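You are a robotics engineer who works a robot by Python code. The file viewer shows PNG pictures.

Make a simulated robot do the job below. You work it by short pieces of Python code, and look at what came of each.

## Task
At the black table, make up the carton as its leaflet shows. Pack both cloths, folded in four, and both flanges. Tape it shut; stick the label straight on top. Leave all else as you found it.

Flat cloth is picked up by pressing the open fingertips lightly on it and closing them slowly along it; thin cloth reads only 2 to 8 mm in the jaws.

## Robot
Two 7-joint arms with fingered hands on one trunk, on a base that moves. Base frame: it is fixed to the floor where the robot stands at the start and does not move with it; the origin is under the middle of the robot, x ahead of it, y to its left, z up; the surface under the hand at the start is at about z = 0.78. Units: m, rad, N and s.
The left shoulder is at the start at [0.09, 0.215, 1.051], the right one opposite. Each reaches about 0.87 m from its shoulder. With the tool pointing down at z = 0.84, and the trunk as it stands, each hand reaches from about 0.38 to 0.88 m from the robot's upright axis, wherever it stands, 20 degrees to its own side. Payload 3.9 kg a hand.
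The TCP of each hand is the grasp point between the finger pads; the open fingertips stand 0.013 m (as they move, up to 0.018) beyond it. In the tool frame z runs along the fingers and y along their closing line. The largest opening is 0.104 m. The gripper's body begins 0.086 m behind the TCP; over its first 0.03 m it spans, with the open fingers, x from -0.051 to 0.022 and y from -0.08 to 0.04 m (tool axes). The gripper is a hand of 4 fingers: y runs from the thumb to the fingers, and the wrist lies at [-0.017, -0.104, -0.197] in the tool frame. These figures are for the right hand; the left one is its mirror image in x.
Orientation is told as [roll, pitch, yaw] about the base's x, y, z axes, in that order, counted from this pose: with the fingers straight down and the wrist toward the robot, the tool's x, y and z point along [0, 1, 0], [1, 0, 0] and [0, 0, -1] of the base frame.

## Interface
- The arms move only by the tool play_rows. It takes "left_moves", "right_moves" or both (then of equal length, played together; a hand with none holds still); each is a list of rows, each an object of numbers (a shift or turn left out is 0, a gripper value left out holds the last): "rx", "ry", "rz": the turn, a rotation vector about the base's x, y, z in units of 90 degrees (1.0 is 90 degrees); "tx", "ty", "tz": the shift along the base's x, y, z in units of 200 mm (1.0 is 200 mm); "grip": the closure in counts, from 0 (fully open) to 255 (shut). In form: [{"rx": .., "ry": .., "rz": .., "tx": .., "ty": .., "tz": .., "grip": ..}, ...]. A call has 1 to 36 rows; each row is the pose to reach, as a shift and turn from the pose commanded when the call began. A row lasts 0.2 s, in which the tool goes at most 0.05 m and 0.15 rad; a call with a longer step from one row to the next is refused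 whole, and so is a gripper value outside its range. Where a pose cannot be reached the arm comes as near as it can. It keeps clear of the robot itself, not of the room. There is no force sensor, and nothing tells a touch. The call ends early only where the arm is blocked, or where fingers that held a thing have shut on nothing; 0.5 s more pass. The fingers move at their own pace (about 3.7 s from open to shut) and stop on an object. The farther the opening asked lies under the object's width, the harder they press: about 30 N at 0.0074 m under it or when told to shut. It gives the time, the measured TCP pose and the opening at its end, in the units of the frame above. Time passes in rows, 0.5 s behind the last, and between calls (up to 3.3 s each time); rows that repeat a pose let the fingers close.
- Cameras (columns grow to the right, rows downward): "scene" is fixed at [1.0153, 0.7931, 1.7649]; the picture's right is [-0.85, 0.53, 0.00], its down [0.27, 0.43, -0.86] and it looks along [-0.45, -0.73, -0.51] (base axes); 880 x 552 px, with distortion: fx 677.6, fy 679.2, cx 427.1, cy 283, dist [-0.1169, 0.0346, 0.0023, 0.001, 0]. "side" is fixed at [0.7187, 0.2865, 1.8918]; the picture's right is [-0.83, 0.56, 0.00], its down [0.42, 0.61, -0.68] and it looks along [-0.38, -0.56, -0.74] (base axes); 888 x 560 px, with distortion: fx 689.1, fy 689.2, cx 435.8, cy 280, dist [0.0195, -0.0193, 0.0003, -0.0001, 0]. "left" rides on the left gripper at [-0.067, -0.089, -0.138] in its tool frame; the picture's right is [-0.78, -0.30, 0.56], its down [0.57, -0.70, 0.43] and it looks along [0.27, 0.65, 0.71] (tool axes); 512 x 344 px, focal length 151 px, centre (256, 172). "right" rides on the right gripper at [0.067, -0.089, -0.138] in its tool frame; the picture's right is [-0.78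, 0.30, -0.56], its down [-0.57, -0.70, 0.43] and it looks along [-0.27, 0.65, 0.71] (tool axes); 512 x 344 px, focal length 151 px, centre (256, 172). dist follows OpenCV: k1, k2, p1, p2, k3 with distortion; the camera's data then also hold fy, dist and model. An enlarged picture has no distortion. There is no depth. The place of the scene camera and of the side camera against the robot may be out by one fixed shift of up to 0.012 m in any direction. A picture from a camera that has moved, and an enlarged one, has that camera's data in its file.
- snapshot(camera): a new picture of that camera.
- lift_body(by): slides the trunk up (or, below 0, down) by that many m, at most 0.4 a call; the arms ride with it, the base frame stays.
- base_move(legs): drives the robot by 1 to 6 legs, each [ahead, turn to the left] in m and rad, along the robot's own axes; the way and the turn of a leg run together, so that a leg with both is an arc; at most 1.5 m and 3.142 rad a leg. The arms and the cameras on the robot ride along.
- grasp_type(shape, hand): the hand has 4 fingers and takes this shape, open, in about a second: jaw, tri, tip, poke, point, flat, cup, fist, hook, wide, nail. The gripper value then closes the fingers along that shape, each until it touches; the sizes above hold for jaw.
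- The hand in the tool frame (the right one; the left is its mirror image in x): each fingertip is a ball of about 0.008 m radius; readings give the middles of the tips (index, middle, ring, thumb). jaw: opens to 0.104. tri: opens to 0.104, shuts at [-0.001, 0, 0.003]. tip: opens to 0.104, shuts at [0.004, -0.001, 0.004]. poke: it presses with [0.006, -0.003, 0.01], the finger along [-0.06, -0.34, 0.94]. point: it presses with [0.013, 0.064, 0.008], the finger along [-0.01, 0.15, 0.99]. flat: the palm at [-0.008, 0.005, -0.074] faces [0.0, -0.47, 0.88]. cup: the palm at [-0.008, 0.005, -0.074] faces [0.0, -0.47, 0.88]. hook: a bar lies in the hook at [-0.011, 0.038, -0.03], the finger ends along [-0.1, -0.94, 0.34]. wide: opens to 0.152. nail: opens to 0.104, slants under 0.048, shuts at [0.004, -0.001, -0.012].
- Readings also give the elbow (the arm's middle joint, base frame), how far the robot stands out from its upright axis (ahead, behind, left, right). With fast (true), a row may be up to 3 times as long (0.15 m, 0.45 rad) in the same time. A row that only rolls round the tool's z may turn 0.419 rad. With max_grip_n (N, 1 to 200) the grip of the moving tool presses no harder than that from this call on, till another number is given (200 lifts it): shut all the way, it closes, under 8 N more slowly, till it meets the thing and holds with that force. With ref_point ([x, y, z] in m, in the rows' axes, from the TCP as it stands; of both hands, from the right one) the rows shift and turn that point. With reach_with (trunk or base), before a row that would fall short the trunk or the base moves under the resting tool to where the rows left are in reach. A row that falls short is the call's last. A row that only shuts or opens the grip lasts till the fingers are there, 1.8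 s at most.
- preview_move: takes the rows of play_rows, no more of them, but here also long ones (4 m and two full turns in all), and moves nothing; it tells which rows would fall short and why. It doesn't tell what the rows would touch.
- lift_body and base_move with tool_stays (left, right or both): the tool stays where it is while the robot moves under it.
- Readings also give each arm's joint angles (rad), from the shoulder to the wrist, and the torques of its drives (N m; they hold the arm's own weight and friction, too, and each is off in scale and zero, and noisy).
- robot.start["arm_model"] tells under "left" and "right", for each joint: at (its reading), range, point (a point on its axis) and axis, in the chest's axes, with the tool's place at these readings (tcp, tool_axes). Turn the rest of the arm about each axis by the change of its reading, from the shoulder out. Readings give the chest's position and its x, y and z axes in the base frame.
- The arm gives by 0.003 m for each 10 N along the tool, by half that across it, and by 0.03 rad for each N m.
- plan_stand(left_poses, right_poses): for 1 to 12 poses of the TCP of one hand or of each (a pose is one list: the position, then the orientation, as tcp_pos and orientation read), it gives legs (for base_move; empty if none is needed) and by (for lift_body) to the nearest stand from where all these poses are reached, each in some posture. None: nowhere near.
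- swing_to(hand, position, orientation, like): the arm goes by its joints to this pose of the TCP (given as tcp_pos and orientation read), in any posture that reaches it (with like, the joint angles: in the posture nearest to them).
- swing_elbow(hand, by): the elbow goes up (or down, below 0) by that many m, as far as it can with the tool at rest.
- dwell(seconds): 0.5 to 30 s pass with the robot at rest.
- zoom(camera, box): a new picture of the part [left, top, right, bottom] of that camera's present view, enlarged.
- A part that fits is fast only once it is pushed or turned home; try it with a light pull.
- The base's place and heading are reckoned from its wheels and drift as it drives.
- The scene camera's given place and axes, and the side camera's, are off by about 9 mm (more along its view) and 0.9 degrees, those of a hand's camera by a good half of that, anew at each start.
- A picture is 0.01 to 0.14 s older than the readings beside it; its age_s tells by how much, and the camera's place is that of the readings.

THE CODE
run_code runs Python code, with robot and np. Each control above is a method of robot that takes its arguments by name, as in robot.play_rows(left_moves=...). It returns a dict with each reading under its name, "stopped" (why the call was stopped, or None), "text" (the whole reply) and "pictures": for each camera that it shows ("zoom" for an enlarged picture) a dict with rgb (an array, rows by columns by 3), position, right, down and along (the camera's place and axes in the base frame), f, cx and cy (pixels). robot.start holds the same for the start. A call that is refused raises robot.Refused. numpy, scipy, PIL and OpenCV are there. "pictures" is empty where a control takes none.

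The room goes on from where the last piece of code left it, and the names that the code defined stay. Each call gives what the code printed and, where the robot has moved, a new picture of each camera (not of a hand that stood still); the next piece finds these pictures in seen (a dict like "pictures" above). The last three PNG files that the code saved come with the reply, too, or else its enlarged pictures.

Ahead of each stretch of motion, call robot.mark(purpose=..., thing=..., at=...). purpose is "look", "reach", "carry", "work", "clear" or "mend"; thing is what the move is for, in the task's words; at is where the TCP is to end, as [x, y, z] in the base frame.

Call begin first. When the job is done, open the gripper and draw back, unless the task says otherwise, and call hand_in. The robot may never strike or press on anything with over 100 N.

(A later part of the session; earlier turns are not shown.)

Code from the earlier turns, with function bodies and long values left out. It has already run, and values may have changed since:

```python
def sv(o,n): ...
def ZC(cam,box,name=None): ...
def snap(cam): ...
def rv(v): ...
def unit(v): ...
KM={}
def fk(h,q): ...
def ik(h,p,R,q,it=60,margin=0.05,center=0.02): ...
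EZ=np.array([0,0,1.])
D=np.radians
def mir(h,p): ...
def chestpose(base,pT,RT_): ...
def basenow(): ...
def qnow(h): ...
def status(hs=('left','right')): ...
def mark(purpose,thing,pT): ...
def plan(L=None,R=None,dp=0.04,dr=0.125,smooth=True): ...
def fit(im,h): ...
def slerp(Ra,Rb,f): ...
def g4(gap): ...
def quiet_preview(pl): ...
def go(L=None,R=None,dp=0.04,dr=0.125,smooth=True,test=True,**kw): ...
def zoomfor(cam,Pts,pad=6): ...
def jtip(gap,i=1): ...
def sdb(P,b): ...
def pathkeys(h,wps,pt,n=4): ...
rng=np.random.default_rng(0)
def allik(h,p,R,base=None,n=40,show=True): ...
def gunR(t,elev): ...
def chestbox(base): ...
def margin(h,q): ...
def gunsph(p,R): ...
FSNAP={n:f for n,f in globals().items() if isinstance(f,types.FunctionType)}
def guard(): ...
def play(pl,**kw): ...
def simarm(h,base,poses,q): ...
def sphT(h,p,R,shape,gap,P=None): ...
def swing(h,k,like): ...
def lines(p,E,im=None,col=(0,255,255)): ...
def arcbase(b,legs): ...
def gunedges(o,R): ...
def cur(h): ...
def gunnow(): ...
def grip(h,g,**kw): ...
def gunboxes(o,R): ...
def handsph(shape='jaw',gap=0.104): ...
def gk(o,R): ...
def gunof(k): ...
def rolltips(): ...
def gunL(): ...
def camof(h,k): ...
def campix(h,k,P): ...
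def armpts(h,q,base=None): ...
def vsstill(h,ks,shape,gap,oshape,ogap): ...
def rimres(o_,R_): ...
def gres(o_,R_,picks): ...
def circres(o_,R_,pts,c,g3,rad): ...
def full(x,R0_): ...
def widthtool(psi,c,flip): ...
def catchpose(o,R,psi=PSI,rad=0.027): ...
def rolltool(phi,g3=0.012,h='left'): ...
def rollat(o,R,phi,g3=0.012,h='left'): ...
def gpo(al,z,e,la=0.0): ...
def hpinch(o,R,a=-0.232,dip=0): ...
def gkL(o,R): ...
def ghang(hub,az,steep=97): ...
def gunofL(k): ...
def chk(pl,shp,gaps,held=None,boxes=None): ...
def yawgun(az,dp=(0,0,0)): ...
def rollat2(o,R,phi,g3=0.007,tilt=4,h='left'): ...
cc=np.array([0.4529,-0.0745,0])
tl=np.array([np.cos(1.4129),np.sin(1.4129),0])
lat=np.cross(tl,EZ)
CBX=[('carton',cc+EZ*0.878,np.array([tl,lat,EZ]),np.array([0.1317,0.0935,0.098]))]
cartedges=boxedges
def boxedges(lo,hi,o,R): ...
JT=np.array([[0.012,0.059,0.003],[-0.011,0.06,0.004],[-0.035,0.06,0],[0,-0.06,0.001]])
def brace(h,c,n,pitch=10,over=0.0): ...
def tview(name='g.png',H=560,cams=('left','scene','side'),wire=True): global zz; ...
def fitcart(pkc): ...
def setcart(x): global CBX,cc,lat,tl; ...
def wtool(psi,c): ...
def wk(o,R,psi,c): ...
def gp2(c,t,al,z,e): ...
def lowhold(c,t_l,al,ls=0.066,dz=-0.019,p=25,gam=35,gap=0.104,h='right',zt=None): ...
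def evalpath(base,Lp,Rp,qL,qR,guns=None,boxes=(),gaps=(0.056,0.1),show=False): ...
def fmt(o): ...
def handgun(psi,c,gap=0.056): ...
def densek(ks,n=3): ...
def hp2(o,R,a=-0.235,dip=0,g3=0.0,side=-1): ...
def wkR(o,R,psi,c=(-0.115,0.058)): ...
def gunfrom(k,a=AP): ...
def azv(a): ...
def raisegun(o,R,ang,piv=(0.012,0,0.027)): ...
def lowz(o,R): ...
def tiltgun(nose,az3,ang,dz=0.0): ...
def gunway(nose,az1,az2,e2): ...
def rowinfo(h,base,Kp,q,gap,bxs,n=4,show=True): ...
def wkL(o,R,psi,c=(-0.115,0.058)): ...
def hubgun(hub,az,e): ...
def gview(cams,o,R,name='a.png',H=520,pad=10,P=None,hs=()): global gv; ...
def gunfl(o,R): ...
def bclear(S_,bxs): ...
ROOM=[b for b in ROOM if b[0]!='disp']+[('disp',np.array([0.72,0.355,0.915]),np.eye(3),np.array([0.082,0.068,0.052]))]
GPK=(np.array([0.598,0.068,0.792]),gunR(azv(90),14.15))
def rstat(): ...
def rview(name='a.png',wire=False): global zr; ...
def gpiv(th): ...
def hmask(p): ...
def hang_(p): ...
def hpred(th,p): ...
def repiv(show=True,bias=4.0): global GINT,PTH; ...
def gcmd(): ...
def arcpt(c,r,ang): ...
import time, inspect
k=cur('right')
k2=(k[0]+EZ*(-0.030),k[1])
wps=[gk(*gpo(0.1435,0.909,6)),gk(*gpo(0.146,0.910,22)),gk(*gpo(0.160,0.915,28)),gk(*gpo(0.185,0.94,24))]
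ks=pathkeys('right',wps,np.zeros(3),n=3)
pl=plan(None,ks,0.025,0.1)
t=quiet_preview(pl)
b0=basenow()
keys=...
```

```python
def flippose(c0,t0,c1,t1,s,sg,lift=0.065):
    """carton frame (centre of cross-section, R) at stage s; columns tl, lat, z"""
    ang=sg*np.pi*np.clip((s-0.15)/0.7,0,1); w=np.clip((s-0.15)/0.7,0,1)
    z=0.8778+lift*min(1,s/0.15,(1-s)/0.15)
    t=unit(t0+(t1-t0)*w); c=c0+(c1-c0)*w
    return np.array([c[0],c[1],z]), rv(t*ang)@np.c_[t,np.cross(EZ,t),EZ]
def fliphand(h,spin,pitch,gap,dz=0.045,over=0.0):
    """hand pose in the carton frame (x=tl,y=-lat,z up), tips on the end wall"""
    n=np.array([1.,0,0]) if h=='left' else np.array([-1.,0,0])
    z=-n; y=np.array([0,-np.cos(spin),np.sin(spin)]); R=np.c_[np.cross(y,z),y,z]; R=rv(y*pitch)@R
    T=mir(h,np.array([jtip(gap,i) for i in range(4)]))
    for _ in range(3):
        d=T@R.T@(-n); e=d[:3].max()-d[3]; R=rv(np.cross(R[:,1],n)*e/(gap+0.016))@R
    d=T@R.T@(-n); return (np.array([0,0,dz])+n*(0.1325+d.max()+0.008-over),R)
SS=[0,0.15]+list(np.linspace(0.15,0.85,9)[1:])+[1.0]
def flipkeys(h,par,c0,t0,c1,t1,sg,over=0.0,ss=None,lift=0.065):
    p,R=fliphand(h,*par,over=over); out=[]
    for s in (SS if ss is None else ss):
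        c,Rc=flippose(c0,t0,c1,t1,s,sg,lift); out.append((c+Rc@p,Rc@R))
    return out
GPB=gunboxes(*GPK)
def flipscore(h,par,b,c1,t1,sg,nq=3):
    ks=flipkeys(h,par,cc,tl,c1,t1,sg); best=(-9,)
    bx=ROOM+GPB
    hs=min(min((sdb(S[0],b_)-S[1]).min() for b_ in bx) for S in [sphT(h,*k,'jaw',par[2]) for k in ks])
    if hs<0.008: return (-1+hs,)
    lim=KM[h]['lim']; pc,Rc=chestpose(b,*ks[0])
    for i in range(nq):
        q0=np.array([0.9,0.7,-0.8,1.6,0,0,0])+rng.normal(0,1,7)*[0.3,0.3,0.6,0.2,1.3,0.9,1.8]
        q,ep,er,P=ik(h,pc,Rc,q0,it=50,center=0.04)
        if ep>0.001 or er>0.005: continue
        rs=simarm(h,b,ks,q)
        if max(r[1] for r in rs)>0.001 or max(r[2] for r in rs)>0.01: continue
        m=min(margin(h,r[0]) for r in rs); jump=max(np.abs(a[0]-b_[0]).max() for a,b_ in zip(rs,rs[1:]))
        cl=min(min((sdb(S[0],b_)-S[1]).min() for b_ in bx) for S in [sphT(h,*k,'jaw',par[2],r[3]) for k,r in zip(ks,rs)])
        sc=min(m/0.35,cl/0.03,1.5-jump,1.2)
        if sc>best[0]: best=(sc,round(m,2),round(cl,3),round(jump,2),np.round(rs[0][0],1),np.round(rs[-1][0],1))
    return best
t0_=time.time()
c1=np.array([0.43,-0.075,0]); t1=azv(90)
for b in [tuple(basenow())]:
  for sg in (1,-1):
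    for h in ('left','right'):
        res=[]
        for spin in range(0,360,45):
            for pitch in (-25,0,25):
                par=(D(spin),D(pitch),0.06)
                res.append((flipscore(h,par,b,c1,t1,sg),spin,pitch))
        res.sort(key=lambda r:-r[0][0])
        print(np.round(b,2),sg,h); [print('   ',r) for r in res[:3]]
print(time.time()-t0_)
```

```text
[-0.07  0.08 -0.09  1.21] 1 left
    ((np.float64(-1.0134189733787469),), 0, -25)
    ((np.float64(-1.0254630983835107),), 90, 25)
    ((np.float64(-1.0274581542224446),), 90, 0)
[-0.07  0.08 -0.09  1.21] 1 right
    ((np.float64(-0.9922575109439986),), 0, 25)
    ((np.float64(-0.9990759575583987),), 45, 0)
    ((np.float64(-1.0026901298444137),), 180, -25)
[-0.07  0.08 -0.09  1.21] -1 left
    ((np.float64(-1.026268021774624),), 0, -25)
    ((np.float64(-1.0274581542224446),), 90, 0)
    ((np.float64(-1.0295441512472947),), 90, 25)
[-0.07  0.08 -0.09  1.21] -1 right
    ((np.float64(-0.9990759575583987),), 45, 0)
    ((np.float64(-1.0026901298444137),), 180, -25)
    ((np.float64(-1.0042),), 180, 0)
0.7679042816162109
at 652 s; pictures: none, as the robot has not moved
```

```python
def hsinfo(h,par,c1,t1,sg):
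    ks=flipkeys(h,par,cc,tl,c1,t1,sg)
    return min((round((sdb(S[0],b_)-S[1]).min()*1000),i,b_[0],S[2][(sdb(S[0],b_)-S[1]).argmin()]) for i,k in enumerate(ks) for S in [sphT(h,*k,'jaw',par[2])] for b_ in ROOM+GPB)
for h in ('left','right'):
  for sg in (1,-1):
    r=[(hsinfo(h,(D(sp),D(pi_),0.06,0.025),c1,t1,sg),sp,pi_) for sp in range(0,360,30) for pi_ in (-30,-15,0,15,30)]
    r.sort(key=lambda x:-x[0][0]); print(h,sg); [print('  ',x) for x in r[:6]]
S,N=handsph('jaw',0.06); 
for nme in dict.fromkeys(N): 
    m=np.array([x==nme for x in N]); print(nme,np.round(S[m,:3].min(0),3),np.round(S[m,:3].max(0),3),np.round(S[m,3].max(),3))
_,Rt,P,Ax=fk('right',qnow('right')); print(Rt.T@Ax[6],Rt.T@(P[6]-_),Rt.T@(P[5]-_))
```

```text
left 1
   ((-28, 9, 'roll', 'cam'), 30, 15)
   ((-28, 10, 'table', 'cam'), 330, -15)
   ((-29, 0, 'table', 'base'), 30, -15)
   ((-30, 0, 'table', 'base'), 0, -30)
   ((-30, 10, 'blue', 'base'), 0, 0)
   ((-31, 0, 'blue', 'base'), 90, 15)
left -1
   ((-25, 1, 'handle', 'base'), 120, 0)
   ((-27, 0, 'blue', 'base'), 90, 0)
   ((-29, 0, 'table', 'base'), 30, -15)
   ((-29, 3, 'blue', 'base'), 330, -15)
   ((-31, 0, 'blue', 'base'), 90, 15)
   ((-32, 0, 'blue', 'base'), 0, -15)
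right 1
   ((17, 0, 'table', 'base'), 0, 15)
   ((15, 10, 'table', 'cam'), 30, -15)
   ((13, 0, 'table', 'base'), 30, 0)
   ((6, 6, 'table', 'base'), 180, 0)
   ((5, 10, 'table', 'f0'), 60, -30)
   ((1, 0, 'table', 'base'), 60, -15)
right -1
   ((40, 0, 'table', 'cam'), 210, -30)
   ((16, 10, 'table', 'base'), 180, 0)
   ((13, 0, 'table', 'base'), 30, 0)
   ((6, 10, 'table', 'base'), 210, -15)
   ((-1, 10, 'table', 'f2'), 150, 15)
   ((-2, 5, 'table', 'cam'), 60, -15)
base [-0.017 -0.104 -0.197] [-0.015 -0.06  -0.145] 0.04
palm [-0.015 -0.05  -0.13 ] [-0.013 -0.005 -0.098] 0.034
cam [ 0.063 -0.1   -0.15 ] [ 0.067 -0.089 -0.138] 0.025
f0 [ 0.01   0.008 -0.088] [0.011 0.049 0.003] 0.013
f1 [-0.011  0.012 -0.086] [-0.011  0.053  0.004] 0.013
f2 [-0.033  0.008 -0.09 ] [-0.033  0.05   0.   ] 0.013
th [ 0.    -0.055 -0.095] [ 0.    -0.035  0.002] 0.016
rod [ 0.02  -0.1   -0.165] [ 0.063 -0.08  -0.15 ] 0.009
[0.     0.6018 0.7986] [-0.0168 -0.0714 -0.1527] [-0.0168 -0.1044 -0.1965]
at 652 s; pictures: none, as the robot has not moved
```

```python
k=cur('left')
L=pathkeys('left',[(k[0]+EZ*0.022,k[1]),(k[0]+EZ*0.03-lat*0.05,k[1]),(k[0]+EZ*0.02-lat*0.10,k[1])],np.zeros(3))
o,R=gunnow()
wps=[gk(np.array([0.53,0.115,0.955]),gunR(azv(86),18)),gk(np.array([0.595,0.095,0.90]),gunR(azv(90),15)),gk(GPK[0]+[0.004,0.004,0.025],GPK[1])]
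Rk=pathkeys('right',wps,np.zeros(3))
pl=plan(L,Rk,0.03,0.1)
chk(pl,{'left':'jaw','right':'jaw'},{'left':0.104,'right':0.041},held='right',boxes=ROOM+CBX)
print([round(min((sdb(s[0],CBX[0])-s[1]).min() for s in [sphT('right',*k_[:2],'jaw',0.041)])*1000) for k_ in pl['right']])
print([round(min((sdb(s[0],CBX[0])-s[1]).min() for s in [gunsph(*gunof(k_))])*1000) for k_ in pl['right']])
print(quiet_preview(pl)[:200]); print(ROOM[3])
```

```text
Traceback (most recent call last):
  File "code401", line 6, in <module>
    pl=plan(L,Rk,0.03,0.1)
  File "code14", line 69, in plan
    if L is not None: paths['left']=keys('left',L)
                                    ~~~~^^^^^^^^^^
TypeError: 'list' object is not callable
at 652 s; pictures: none, as the robot has not moved
```

```python
import linecache,ast,types
src=''.join(linecache.getlines('code14'))
for nd in ast.parse(src).body:
    if isinstance(nd,ast.FunctionDef) and nd.name=='keys': exec(compile(ast.Module([nd],[]),'code14','exec'),globals()); print(ast.get_source_segment(src,nd))
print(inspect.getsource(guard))
# any later definitions of keys?
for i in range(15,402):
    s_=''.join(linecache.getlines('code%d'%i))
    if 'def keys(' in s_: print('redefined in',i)
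```

```text
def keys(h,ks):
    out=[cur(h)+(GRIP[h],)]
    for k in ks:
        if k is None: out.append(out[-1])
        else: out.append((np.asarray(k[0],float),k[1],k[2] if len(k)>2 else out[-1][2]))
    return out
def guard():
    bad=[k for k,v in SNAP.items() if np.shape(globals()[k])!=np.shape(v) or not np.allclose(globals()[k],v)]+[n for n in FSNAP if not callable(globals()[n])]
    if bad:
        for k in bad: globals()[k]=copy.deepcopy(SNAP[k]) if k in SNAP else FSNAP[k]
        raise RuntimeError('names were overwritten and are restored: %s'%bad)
at 652 s; pictures: none, as the robot has not moved
```

```python
FSNAP['keys']=keys
pl=plan(L,Rk,0.03,0.1)
chk(pl,{'left':'jaw','right':'jaw'},{'left':0.104,'right':0.041},held='right',boxes=ROOM)
print([round(min((sdb(s[0],CBX[0])-s[1]).min() for s in [sphT('right',*k_[:2],'jaw',0.041)])*1000) for k_ in pl['right']])
print([round(min((sdb(s[0],CBX[0])-s[1]).min() for s in [gunsph(*gunof(k_))])*1000) for k_ in pl['right']])
print([round(min((sdb(s[0],CBX[0])-s[1]).min() for s in [sphT('left',*k_[:2],'jaw',0.104)])*1000) for k_ in pl['left']])
print(quiet_preview(pl)[:200]); print(ROOM[3],ROOM[4])
```

```text
left n 9 ik 0.0000 m 0.48 [ 0.6  0.8 -1.8  2.  -1.6 -1.2  2.2] box [(49, 0, 'blue'), (55, 0, 'table'), (55, 1, 'blue'), (60, 2, 'blue')]
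right n 9 ik 0.0001 m 0.28 [ 1.5 -0.1 -1.7  0.7  1.  -1.2  1.2] box [(58, 6, 'disp'), (58, 7, 'disp'), (60, 8, 'disp'), (61, 5, 'disp')]
arms [110, 130, 148, 160, 142, 127, 115, 104, 99]
gun-other [152, 176, 198, 217, 236, 251, 264, 277, 284]
gun-box [(14, 8, 'blue'), (19, 7, 'disp'), (19, 8, 'disp')]
[137, 151, 151, 146, 142, 138, 134, 128, 125]
[42, 50, 50, 47, 42, 37, 32, 27, 24]
[-13, -1, 5, 8, 12, 22, 35, 48, 54]
every row is in reach
left fingertips at the last pose, as now bent (base frame): [[0.235, -0.144, 0.985], [0.256, -0.136, 0.983], [0.277, -0.123, 0.985], [0.225, -0.091, 0.876]]
right fingertips at t
('white', array([-0.275, -0.995,  0.715]), array([[1., 0., 0.],
       [0., 1., 0.],
       [0., 0., 1.]]), array([0.725, 0.305, 0.115])) ('leaf', array([ 0.66 , -0.875,  0.89 ]), array([[1., 0., 0.],
       [0., 1., 0.],
       [0., 0., 1.]]), array([0.19 , 0.125, 0.11 ]))
at 652 s; pictures: scene, side
```

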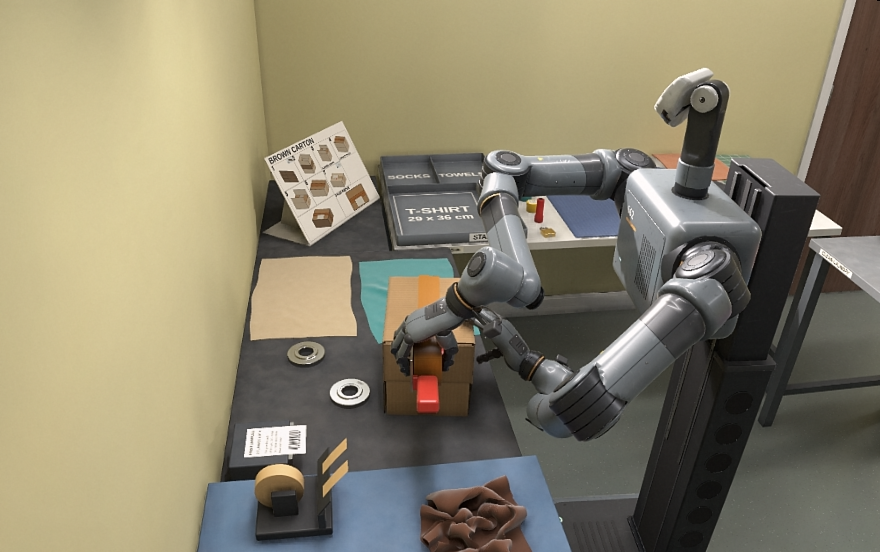

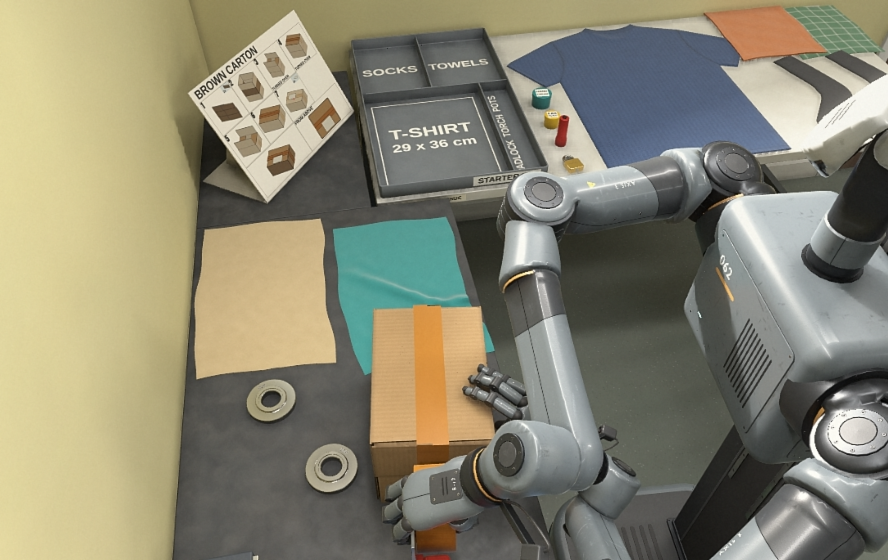

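```python
k=cur('left')
L=pathkeys('left',[(k[0]+EZ*0.032,k[1]),(k[0]+EZ*0.038-lat*0.05,k[1]),(k[0]+EZ*0.035-lat*0.10,k[1])],np.zeros(3))
mark('carry','tape gun (parked while the carton is filled)',Rk[-1][0])
go(L,Rk,0.03,0.1)
repiv(bias=2.5); o,R=gunnow(); print(np.round(o,4)); 
z1=zoomfor('side',np.array([[0.55,0.0,0.78],[0.66,0.0,0.78],[0.55,0.2,0.9],[0.66,0.2,0.9]]),pad=4); z2=zoomfor('scene',np.array([[0.5,0.03,0.78],[0.7,0.03,0.78],[0.5,0.38,0.9],[0.7,0.38,0.9]]),pad=4)
sv(np.hstack([fit(lines(z,gunedges(o,R)),600) for z in (z1,z2)]),'a.png')
```

```text
pivot 3.2 iou 0.89 elev 15.1
[0.6007 0.0723 0.8162]
at 656 s; pictures: scene, right, left, side, a.png
```

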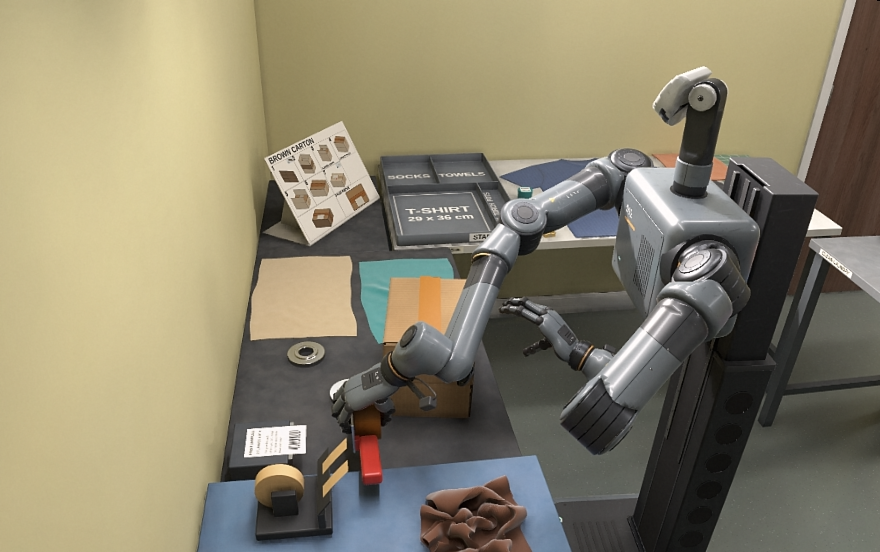

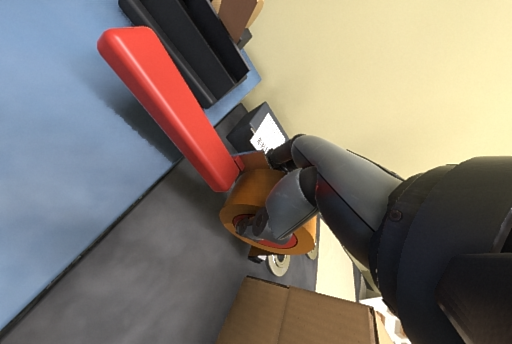

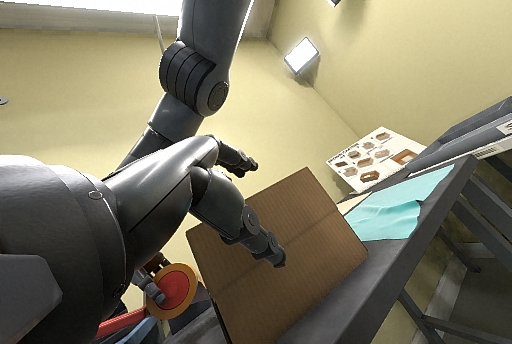

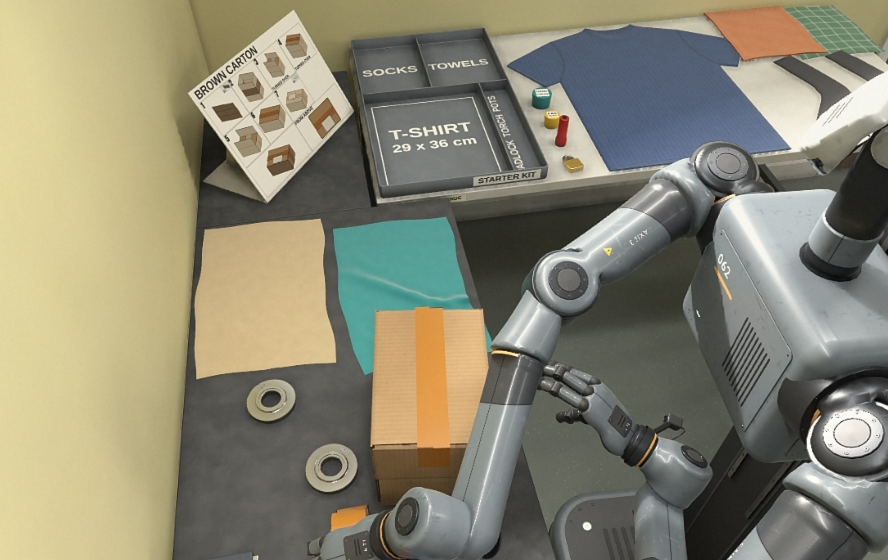

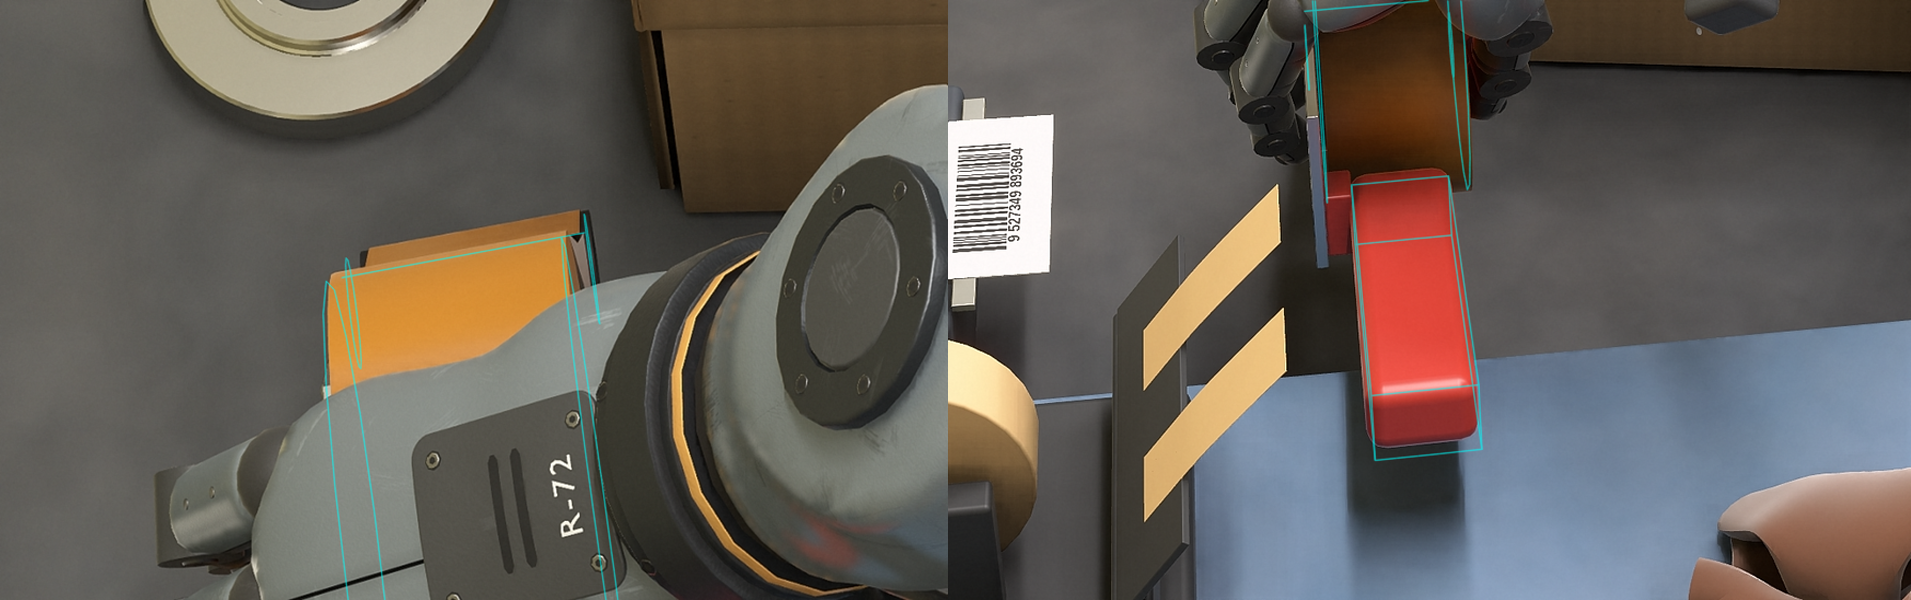

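```python
kP=gk(GPK[0]+[0,0,-0.0005],GPK[1])
go(None,[gk(GPK[0]+[0,0,0.006],GPK[1]),kP],0.008,0.1)
repiv(bias=2.5); o,R=gunnow(); print(np.round(o,4)); status()
mark('clear','tape gun',kP[0])
print(g4(0.075))
```

```text
pivot 3.8 iou 0.87 elev 13.9
[0.5969 0.0675 0.793 ]
t 657.1 base [-0.064  0.084 -0.089  1.214]
left tcp [ 0.26   -0.0123  0.9462] err [-0.2 -0.3  0.7] mm [-0.  0. -0.] gap 0.1026 q [ 0.92  0.73 -2.07  2.07 -1.36 -1.48  2.15] tau [9.11, 0.89, 4.29, 8.13, -0.88, -0.25, -0.14]
right tcp [0.6009 0.1798 0.8687] err [-1.6  0.1  0.8] mm [ 0.1 -0.1  0.2] gap 0.0409 q [ 1.5  -0.14 -1.78  0.72  1.01 -1.12  1.27] tau [20.92, 4.97, 5.77, -2.57, -1.76, -0.16, 0.09]
71.10576923076923
at 657 s; pictures: scene, right, side
```

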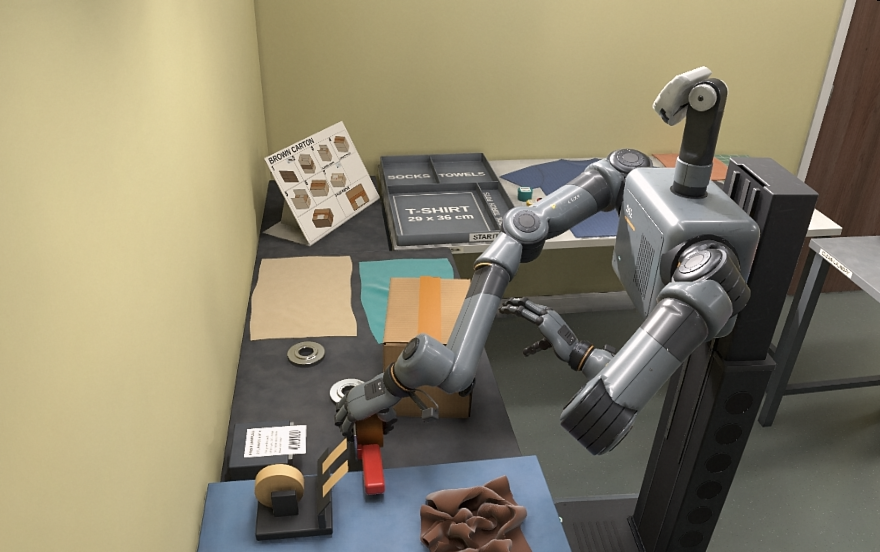

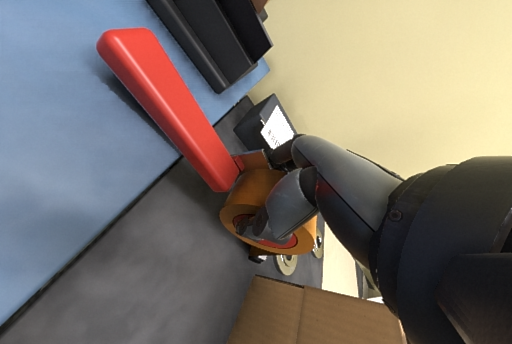

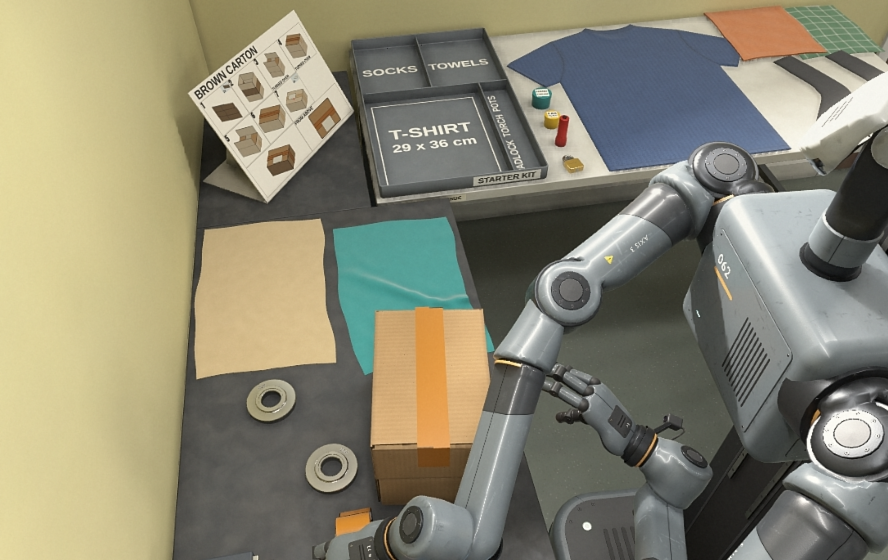

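```python
grip('right',g4(0.08))
k=cur('right'); zt=k[1][:,2]
kRb=brace('right',cc-tl*0.1325+EZ*0.925,-tl,10)
print(np.round(zt,2),np.round(kRb[0],3))
Rk=pathkeys('right',[(k[0]-zt*0.075,k[1]),(k[0]-zt*0.10+EZ*0.08+np.array([-0.03,-0.03,0]),k[1],30),(np.array([0.50,-0.03,1.10]),slerp(k[1],kRb[1],0.3),0),(np.array([0.44,-0.24,1.07]),slerp(k[1],kRb[1],0.7),0)],np.zeros(3))
pl=plan(None,Rk,0.04,0.125)
chk(pl,{'left':'jaw','right':'jaw'},{'left':0.104,'right':0.09},boxes=ROOM+CBX)
print([round(min((sdb(s[0],b_)-s[1]).min() for b_ in GPB for s in [sphT('right',*k_[:2],'jaw',0.08)])*1000) for k_ in pl['right']])
t=quiet_preview(pl); print(t[:100])
if t.startswith('every'): mark('clear','tape gun',Rk[-1][0]); play(pl)
zc=[zoomfor(c_,np.array([cc+tl*a_+lat*b_+EZ*z_ for a_ in(-.14,.14) for b_ in(-.1,.1) for z_ in (0.78,0.98)]),pad=4) for c_ in ('side','scene')]
sv(np.hstack([fit(lines(z,cartedges(cc,tl,lat)),900) for z in zc]),'a.png')
```

```text
[ 0.   -0.29 -0.96] [ 0.428 -0.216  0.925]
right n 18 ik 0.0001 m 0.14 [ 1.1  1.9 -1.2  2.1  2.7 -0.4  0. ] box [(46, 1, 'disp'), (53, 0, 'disp'), (58, 0, 'label'), (58, 2, 'disp')]
arms [78, 95, 121, 150, 166, 189, 208, 206, 190, 174, 163, 158, 160, 168, 178, 193, 209, 219]
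[7, 7, 17, 44, 76, 103, 126, 146, 164, 181, 198, 220, 244, 270, 297, 326, 354, 369]
every row is in reach
right fingertips at the last pose, as now bent (base frame): [[0.353, -0.416, 
at 663 s; pictures: scene, right, side
```

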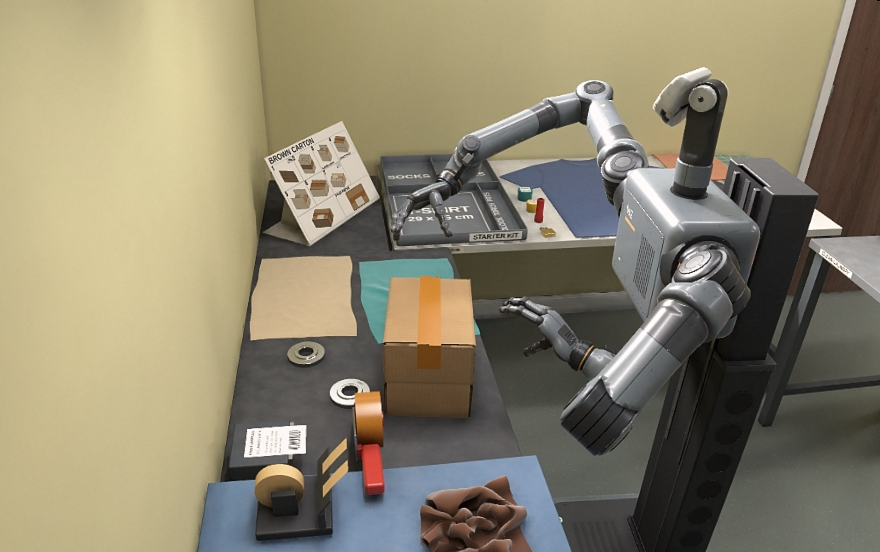

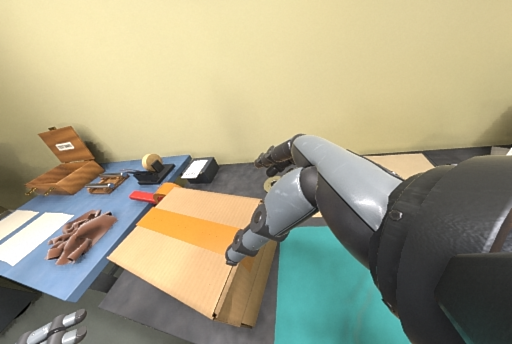

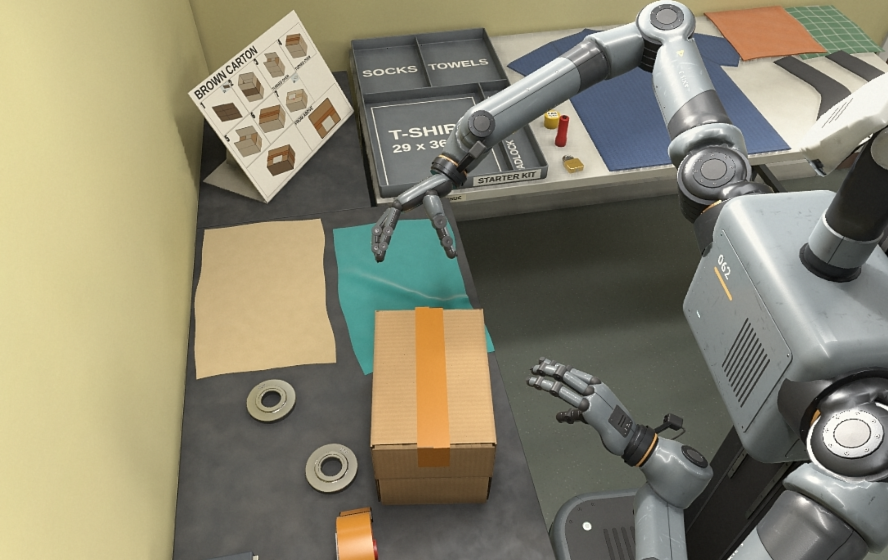

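```python
p=snap('side'); z=ZC('side',[360,295,510,515]); 
x=fitcart([(p,375.5,311,(-1,1)),(p,483,309.5,(-1,-1)),(p,495,442,(1,-1)),(p,371,446,(1,1))]); setcart(x)
sv(fit(lines(z,cartedges(cc,tl,lat)),900),'a.png')
def rollkeys(h,hand,cA,yA,cB,yB,zA,zB,zm,n=6):
    """hand=(p,R) relative to the carton's cross-section centre with axes x=tl,y=-lat,z up at the start; top rolls away"""
    def fr(c,yaw,ang): t=azv(yaw); return c,rv(t*ang)@np.c_[t,np.cross(EZ,t),EZ]
    F=[fr(np.r_[cA[:2],zA],yA,0),fr(np.r_[cA[:2],zA+0.02],yA,0)]
    for w in np.linspace(0,1,n+1)[1:]:
        zz=(zA+0.02)*(1-w)+(zB+0.02)*w; zz+=(zm-zz)*np.sin(np.pi*w)**0.7
        F.append(fr(np.r_[cA[:2]*(1-w)+cB[:2]*w,zz],yA+(yB-yA)*w,w*np.pi/2))
    F.append(fr(np.r_[cB[:2],zB],yB,np.pi/2))
    return [(c+Rc@hand[0],Rc@hand[1]) for c,Rc in F],F
def hand_on(h,ctr,pitch,over,spin=0,gap=0.104):
    n=np.array([1.,0,0]) if h=='left' else np.array([-1.,0,0])
    z=-n; y=np.array([0,-np.cos(D(spin)),np.sin(D(spin))]); R=np.c_[np.cross(y,z),y,z]; R=rv(np.cross(z,-EZ)*D(pitch))@R
    T=mir(h,np.array([jtip(gap,i) for i in range(4)]))
    for _ in range(3):
        d=T@R.T@(-n); e=d[:3].max()-d[3]; R=rv(np.cross(R[:,1],n)*e/(gap+0.016))@R
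    d=T@R.T@(-n); return (np.array(ctr)+n*(0.1325+d.max()+0.008-over),R)
y0=np.degrees(np.arctan2(tl[1],tl[0])); cM=np.array([0.43,-0.075,0]); cE=np.array([0.43,-0.04,0])
print(np.round(rv(tl*np.pi/2)@EZ,2))
for h in ('left','right'):
  for nm,ctr,gap,args in [('1',(0,0,0.047),0.104,(cc,y0,cM,86,0.8778,0.8735,0.935)),('2',(0,-0.047,0.0),0.05,(cM,86,cE,90,0.8735,0.8778,0.935))]:
    for pitch in (10,25):
        ks,F=rollkeys(h,hand_on(h,ctr,pitch,0,0,gap),*args)
        for m,q,P in allik(h,*ks[0],n=14,show=False)[:3]:
            rs=simarm(h,basenow(),ks,q); cl=min((round((sdb(S[0],b_)-S[1]).min()*1000),b_[0]) for S in [sphT(h,*k,'jaw',gap,r[3]) for k,r in zip(ks,rs)] for b_ in ROOM+GPB)
            print(h,nm,pitch,'ik %.3f'%max(r[1] for r in rs),'m %.2f'%min(margin(h,r[0]) for r in rs),cl,np.round(q,1),np.round(rs[-1][0],1))
print(np.round(qnow('left'),1),np.round(qnow('right'),1))
```

```text
[ 0.4448 -0.068   1.4115] 80.8733808980668 [-1.3  2.6  1.5  0.9  2.3 -1.3 -2.6 -2.2]
[ 0.99 -0.16  0.  ]
left 1 10 ik 0.000 m 0.06 (13, 'roll') [ 1.   1.1 -1.5  1.6 -2.2 -0.5 -1.4] [ 1.7  0.6 -2.5  1.2 -2.5 -0.9  0.9]
left 1 10 ik 0.043 m 0.05 (-7, 'blue') [ 0.2  0.9 -0.8  1.7 -0.1  0.2  2.3] [ 1.7  0.8 -2.5  1.9  1.4  0.5  3. ]
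left 1 10 ik 0.000 m 0.25 (13, 'roll') [ 0.4  1.  -0.8  1.9  2.4 -0.2 -0. ] [ 1.2  0.9 -1.5  1.5  2.5 -0.8  1.6]
left 1 25 ik 0.000 m 0.05 (-15, 'roll') [ 1.2  1.2 -1.7  1.8 -1.9 -0.3 -1.7] [ 1.7  0.4 -2.5  1.  -2.7 -1.2  0.9]
left 1 25 ik 0.064 m 0.05 (-15, 'roll') [ 0.4  1.1 -1.   1.9 -0.2 -0.   2.4] [ 1.7  0.7 -2.5  1.8  1.2  0.5  3. ]
left 1 25 ik 0.000 m 0.23 (-15, 'roll') [-0.   0.2 -0.2  2.   0.9 -0.9  0.6] [ 0.6  0.3 -0.3  1.3  1.4 -1.7  1.7]
left 2 10 ik 0.000 m 0.45 (-14, 'blue') [-0.   0.2 -0.2  1.8  1.3 -0.6  0.3] [ 0.2  0.4 -0.3  1.7  1.3 -1.5  1.9]
left 2 10 ik 0.027 m 0.05 (-31, 'blue') [ 0.1  0.6 -0.7  1.5 -0.4  0.3  2.4] [ 1.6  0.9 -2.5  1.9  1.3  0.5  3. ]
left 2 10 ik 0.000 m 0.06 (-14, 'blue') [ 0.7  1.  -1.2  1.5 -2.3 -0.4 -1.4] [ 1.7  0.7 -2.5  1.4 -2.5 -0.8  0.7]
left 2 25 ik 0.000 m 0.49 (-7, 'table') [ 0.3  0.8 -0.9  1.8 -0.  -0.1  2.1] [ 1.   1.  -1.3  1.5  2.3 -1.   1.6]
left 2 25 ik 0.000 m 0.49 (-7, 'table') [ 0.1  0.6 -0.6  1.9  0.7 -0.4  1.1] [ 0.4  0.6 -0.5  1.5  1.6 -1.5  1.8]
left 2 25 ik 0.000 m 0.07 (-7, 'table') [ 1.   1.1 -1.6  1.9  2.4  0.4  0.2] [ 1.2  0.9 -1.6  1.5  2.5 -0.9  1.4]
right 1 10 ik 0.074 m 0.05 (25, 'table') [ 0.3  1.5 -1.1  1.9  0.8  0.7  1.7] [ 1.4  1.2 -2.5  1.6  0.8  0.7  3. ]
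right 1 10 ik 0.000 m 0.05 (25, 'table') [ 1.1  1.5 -1.9  1.6 -2.2 -0.9 -1.2] [ 1.5  0.8 -2.5  0.9 -2.8 -1.4  0.8]
right 1 10 ik 0.000 m 0.47 (25, 'table') [-0.2  0.9 -0.   1.8  2.3 -0.7  0. ] [ 0.6  1.  -0.6  1.1  2.  -1.5  1.4]
right 1 25 ik 0.079 m 0.05 (26, 'table') [-0.1  1.3 -0.5  1.8 -0.1  0.4  2.3] [ 1.4  1.1 -2.5  1.4  0.5  1.   3. ]
right 1 25 ik 0.000 m 0.25 (26, 'table') [-0.2  1.3 -0.2  2.   2.2 -0.4  0.2] [ 0.9  0.8 -0.8  0.8  2.  -1.8  1.2]
right 1 25 ik 0.079 m 0.05 (26, 'table') [ 0.3  1.6 -1.1  2.   1.   0.4  1.5] [ 1.4  1.1 -2.5  1.4  0.5  1.   3. ]
right 2 10 ik 0.000 m 0.45 (-9, 'table') [ 0.   0.6  0.1  1.5  2.  -1.  -0. ] [ 0.5  0.9 -0.5  1.3  1.8 -1.5  1.5]
right 2 10 ik 0.000 m 0.05 (-9, 'table') [ 1.1  1.2 -2.   1.1 -2.2 -1.1 -1.1] [ 1.5  0.8 -2.5  1.  -2.8 -1.2  0.7]
right 2 10 ik 0.000 m 0.05 (-9, 'table') [ 1.3  0.2  2.4  1.2 -0.4 -1.9 -0.9] [ 1.3  0.   2.2  0.9 -1.1 -1.9  0.5]
right 2 25 ik 0.066 m 0.05 (-7, 'table') [ 0.6  1.4 -1.4  1.7  0.7  0.5  1.8] [ 1.3  1.  -2.5  1.4  0.5  1.   3. ]
right 2 25 ik 0.000 m 0.30 (-7, 'table') [-0.   0.8 -0.1  1.7  1.9 -0.7  0.1] [ 0.7  0.8 -0.7  1.   1.9 -1.7  1.2]
right 2 25 ik 0.014 m 0.05 (-7, 'table') [ 1.1  1.3 -1.9  1.4 -2.4 -0.7 -1.1] [ 1.3  0.6 -2.5  0.5 -2.8 -1.6  0.7]
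[ 0.9  0.7 -2.1  2.1 -1.4 -1.5  2.1] [ 1.2  1.9 -1.4  2.1  2.7 -0.4  0. ]
at 663 s; pictures: a.png
```

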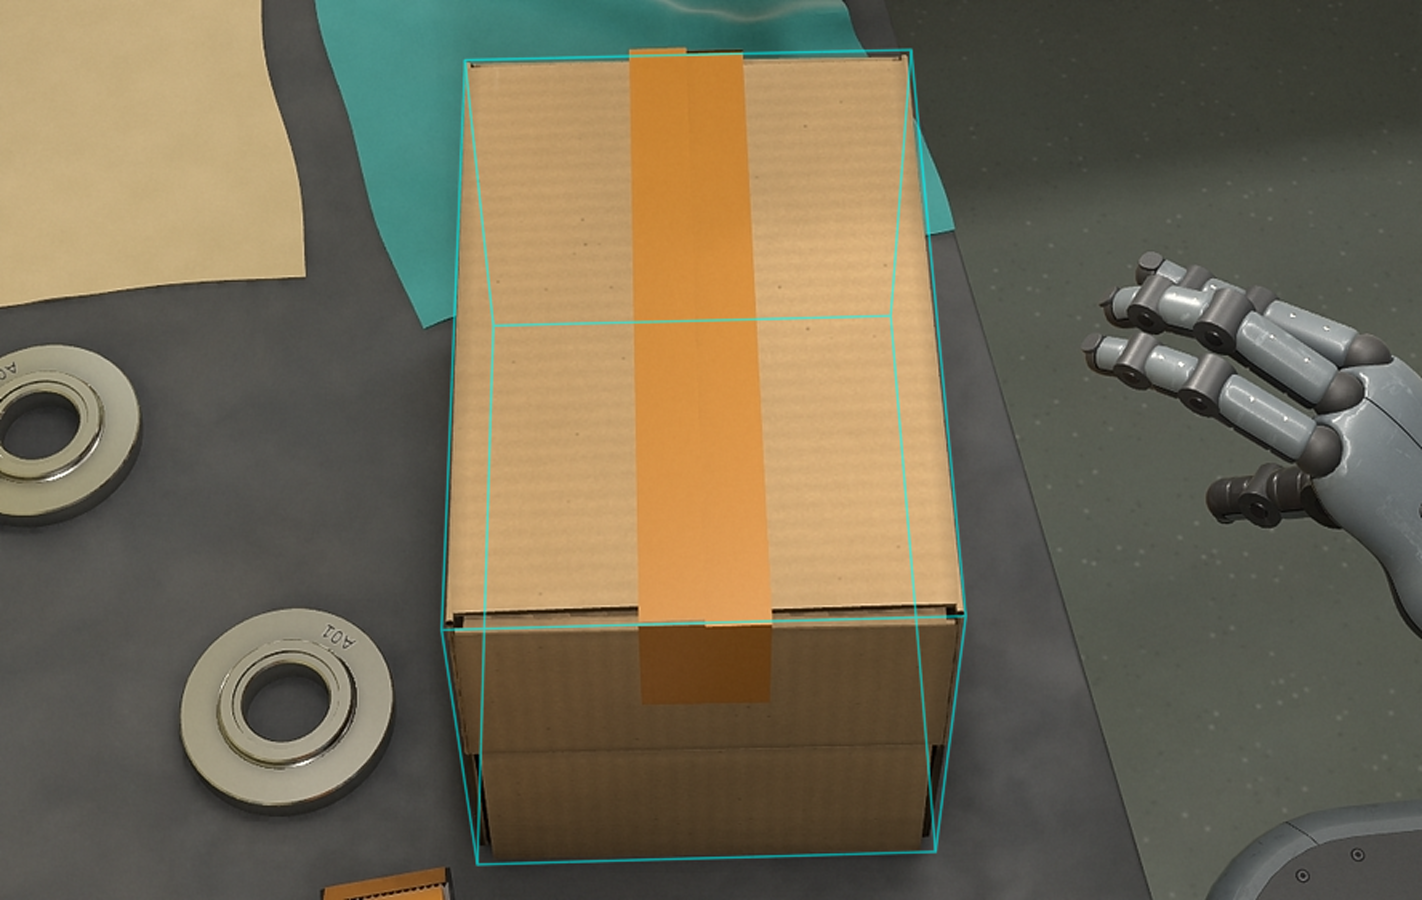

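```python
cc=cc+tl*0.001
cM=np.array([0.42,-0.078,0]); cE=np.array([0.425,-0.05,0])
A1=(cc,y0,cM,86,0.8778,0.8735,0.935); A2=(cM,86,cE,90,0.8735,0.8778,0.935)
def clr(h,ks,gap,q,bx):
    rs=simarm(h,basenow(),[k[:2] for k in ks],q); cl=sorted((round((sdb(S[0],b_)-S[1]).min()*1000),b_[0],S[2][(sdb(S[0],b_)-S[1]).argmin()],i) for i,S in enumerate([sphT(h,*k[:2],'jaw',gap,r[3]) for k,r in zip(ks,rs)]) for b_ in bx)
    seenb=[];o=[]
    for c in cl:
        if c[1] not in seenb: seenb.append(c[1]); o.append(c)
    print(h,'ik %.3f'%max(r[1] for r in rs),'m %.2f'%min(margin(h,r[0]) for r in rs),o[:3],np.round(rs[0][0],1),np.round(rs[-1][0],1)); return rs
for pitch in (0,5):
    clr('left',rollkeys('left',hand_on('left',(0,0,0.047),pitch,0),*A1)[0],0.104,np.array([0.4,1,-.8,1.9,2.4,-.2,0]),ROOM+GPB)
for gap,c_,sp,pitch in [(0.035,0.03,0,20),(0.035,0.032,15,15),(0.035,0.032,-15,20),(0.035,0.035,30,10),(0.035,0.035,-30,10)]:
    print(gap,c_,sp,pitch)
    for h in ('left','right'): clr(h,rollkeys(h,hand_on(h,(0,-c_,0),pitch,0,sp,gap),*A2)[0],gap,np.array([0.1,.6,-.4,1.9,1.5,-.5,0.3]),ROOM+GPB)
kl=rollkeys('left',hand_on('left',(0,0,0.047),3,-0.025),*A1)[0][0]; kr=rollkeys('right',hand_on('right',(0,0,0.047),3,-0.025),*A1)[0][0]
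k=cur('left')
L=pathkeys('left',[(np.array([0.27,0.08,0.97]),slerp(k[1],kl[1],0.35)),(np.array([0.35,0.135,0.975]),slerp(k[1],kl[1],0.75)),(kl[0]+tl*0.015+EZ*0.02,kl[1]),kl],np.zeros(3))
k=cur('right')
Rk=pathkeys('right',[(np.array([0.43,-0.255,1.03]),slerp(k[1],kr[1],0.35)),(np.array([0.425,-0.265,0.98]),slerp(k[1],kr[1],0.7)),(kr[0]-tl*0.015+EZ*0.01,kr[1]),kr],np.zeros(3))
pl=plan(L,Rk)
for h in pl: clr(h,pl[h],0.104,qnow(h),ROOM+GPB+CBX)
print(quiet_preview(pl)[:300])
```

```text
left ik 0.000 m 0.28 [(2, 'blue', 'arm', 0), (5, 'brown', 'arm', 0), (14, 'roll', 'cam', 8)] [ 0.2  0.8 -0.5  1.8  2.4 -0.4 -0.1] [ 1.2  1.  -1.6  1.7  2.5 -0.6  1.8]
left ik 0.000 m 0.29 [(10, 'brown', 'arm', 0), (11, 'roll', 'cam', 8), (19, 'blue', 'arm', 0)] [ 0.2  0.9 -0.6  1.9  2.3 -0.3 -0. ] [ 1.2  1.  -1.5  1.6  2.5 -0.7  1.7]
0.035 0.03 0 20
left ik 0.000 m 0.38 [(12, 'table', 'f1', 8), (15, 'roll', 'cam', 8), (21, 'blue', 'arm', 0)] [-0.1  0.4 -0.5  2.   0.9 -0.5  0.8] [ 0.3  0.5 -0.3  1.7  1.4 -1.6  1.9]
right ik 0.000 m 0.35 [(12, 'table', 'f1', 8), (265, 'white', 'arm', 0), (299, 'plate', 'f0', 5)] [-0.1  0.8 -0.   1.7  2.  -0.8  0.1] [ 0.6  0.9 -0.7  1.2  1.9 -1.6  1.3]
0.035 0.032 15 15
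left ik 0.000 m 0.41 [(-26, 'blue', 'arm', 0), (10, 'table', 'f2', 8), (28, 'brown', 'arm', 0)] [-0.1  0.4 -0.4  1.9  1.7 -0.4 -0.1] [ 0.1  0.5 -0.3  1.9  1.2 -1.4  1.8]
right ik 0.000 m 0.60 [(10, 'table', 'f2', 8), (248, 'white', 'arm', 0), (297, 'plate', 'f0', 5)] [-0.1  0.6  0.1  1.5  2.1 -1.  -0.4] [ 0.4  1.  -0.5  1.4  1.9 -1.4  1.3]
0.035 0.032 -15 20
left ik 0.000 m 0.35 [(-11, 'roll', 'cam', 8), (8, 'table', 'f0', 8), (18, 'blue', 'base', 8)] [-0.   0.5 -0.5  2.   0.8 -0.6  1.1] [ 0.4  0.5 -0.4  1.5  1.6 -1.6  2. ]
right ik 0.000 m 0.17 [(8, 'table', 'f0', 8), (272, 'white', 'arm', 0), (301, 'plate', 'f0', 4)] [-0.   0.9 -0.1  1.7  1.8 -0.8  0.4] [ 0.7  0.8 -0.7  0.9  1.9 -1.8  1.4]
0.035 0.035 30 10
left ik 0.000 m 0.42 [(-35, 'blue', 'arm', 0), (2, 'table', 'f2', 8), (10, 'brown', 'arm', 0)] [-0.   0.2 -0.1  1.6  2.1 -0.8 -0.7] [-0.   0.5 -0.4  2.   1.1 -1.   1.7]
right ik 0.000 m 0.61 [(2, 'table', 'f2', 8), (232, 'white', 'arm', 0), (294, 'plate', 'f0', 6)] [ 0.1  0.4  0.2  1.2  2.3 -1.3 -0.7] [ 0.2  0.9 -0.3  1.6  1.8 -1.2  1.1]
0.035 0.035 -30 10
left ik 0.000 m 0.40 [(2, 'roll', 'cam', 8), (6, 'table', 'f0', 8), (8, 'blue', 'base', 8)] [ 0.   0.5 -0.5  1.9  1.  -0.7  1.3] [ 0.4  0.6 -0.4  1.5  1.7 -1.6  2.3]
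right ik 0.000 m 0.14 [(6, 'table', 'f0', 8), (260, 'white', 'arm', 0), (300, 'plate', 'th', 8)] [ 0.   0.9 -0.1  1.6  1.9 -0.9  0.6] [ 0.7  0.8 -0.7  0.9  2.  -1.9  1.7]
left ik 0.016 m 0.05 [(-40, 'blue', 'arm', 14), (-26, 'brown', 'arm', 12), (21, 'roll', 'f1', 13)] [ 0.9  0.8 -2.   2.1 -1.4 -1.4  2.2] [ 0.1  0.7 -0.6  1.6 -0.5  0.5  2.6]
right ik 0.117 m 0.05 [(25, 'carton', 'f0', 14), (97, 'table', 'base', 14), (245, 'white', 'base', 12)] [ 1.2  1.9 -1.4  2.1  2.8 -0.4 -0.1] [ 2.1  2.3 -2.5  2.2  2.8 -0.4 -0.1]
left hand would fall short: row 6, 7, 8, 9, 10, 11, 12, 13, 14, 15 (row 6: joint 7 at its end (1 is at the shoulder); short by 0.01 m and 0.087 rad; another posture of the arm reaches the last pose; with reach_with the robot looks for a place from which the rows are in reach)
left fingertips at the
at 663 s; pictures: scene, side
```

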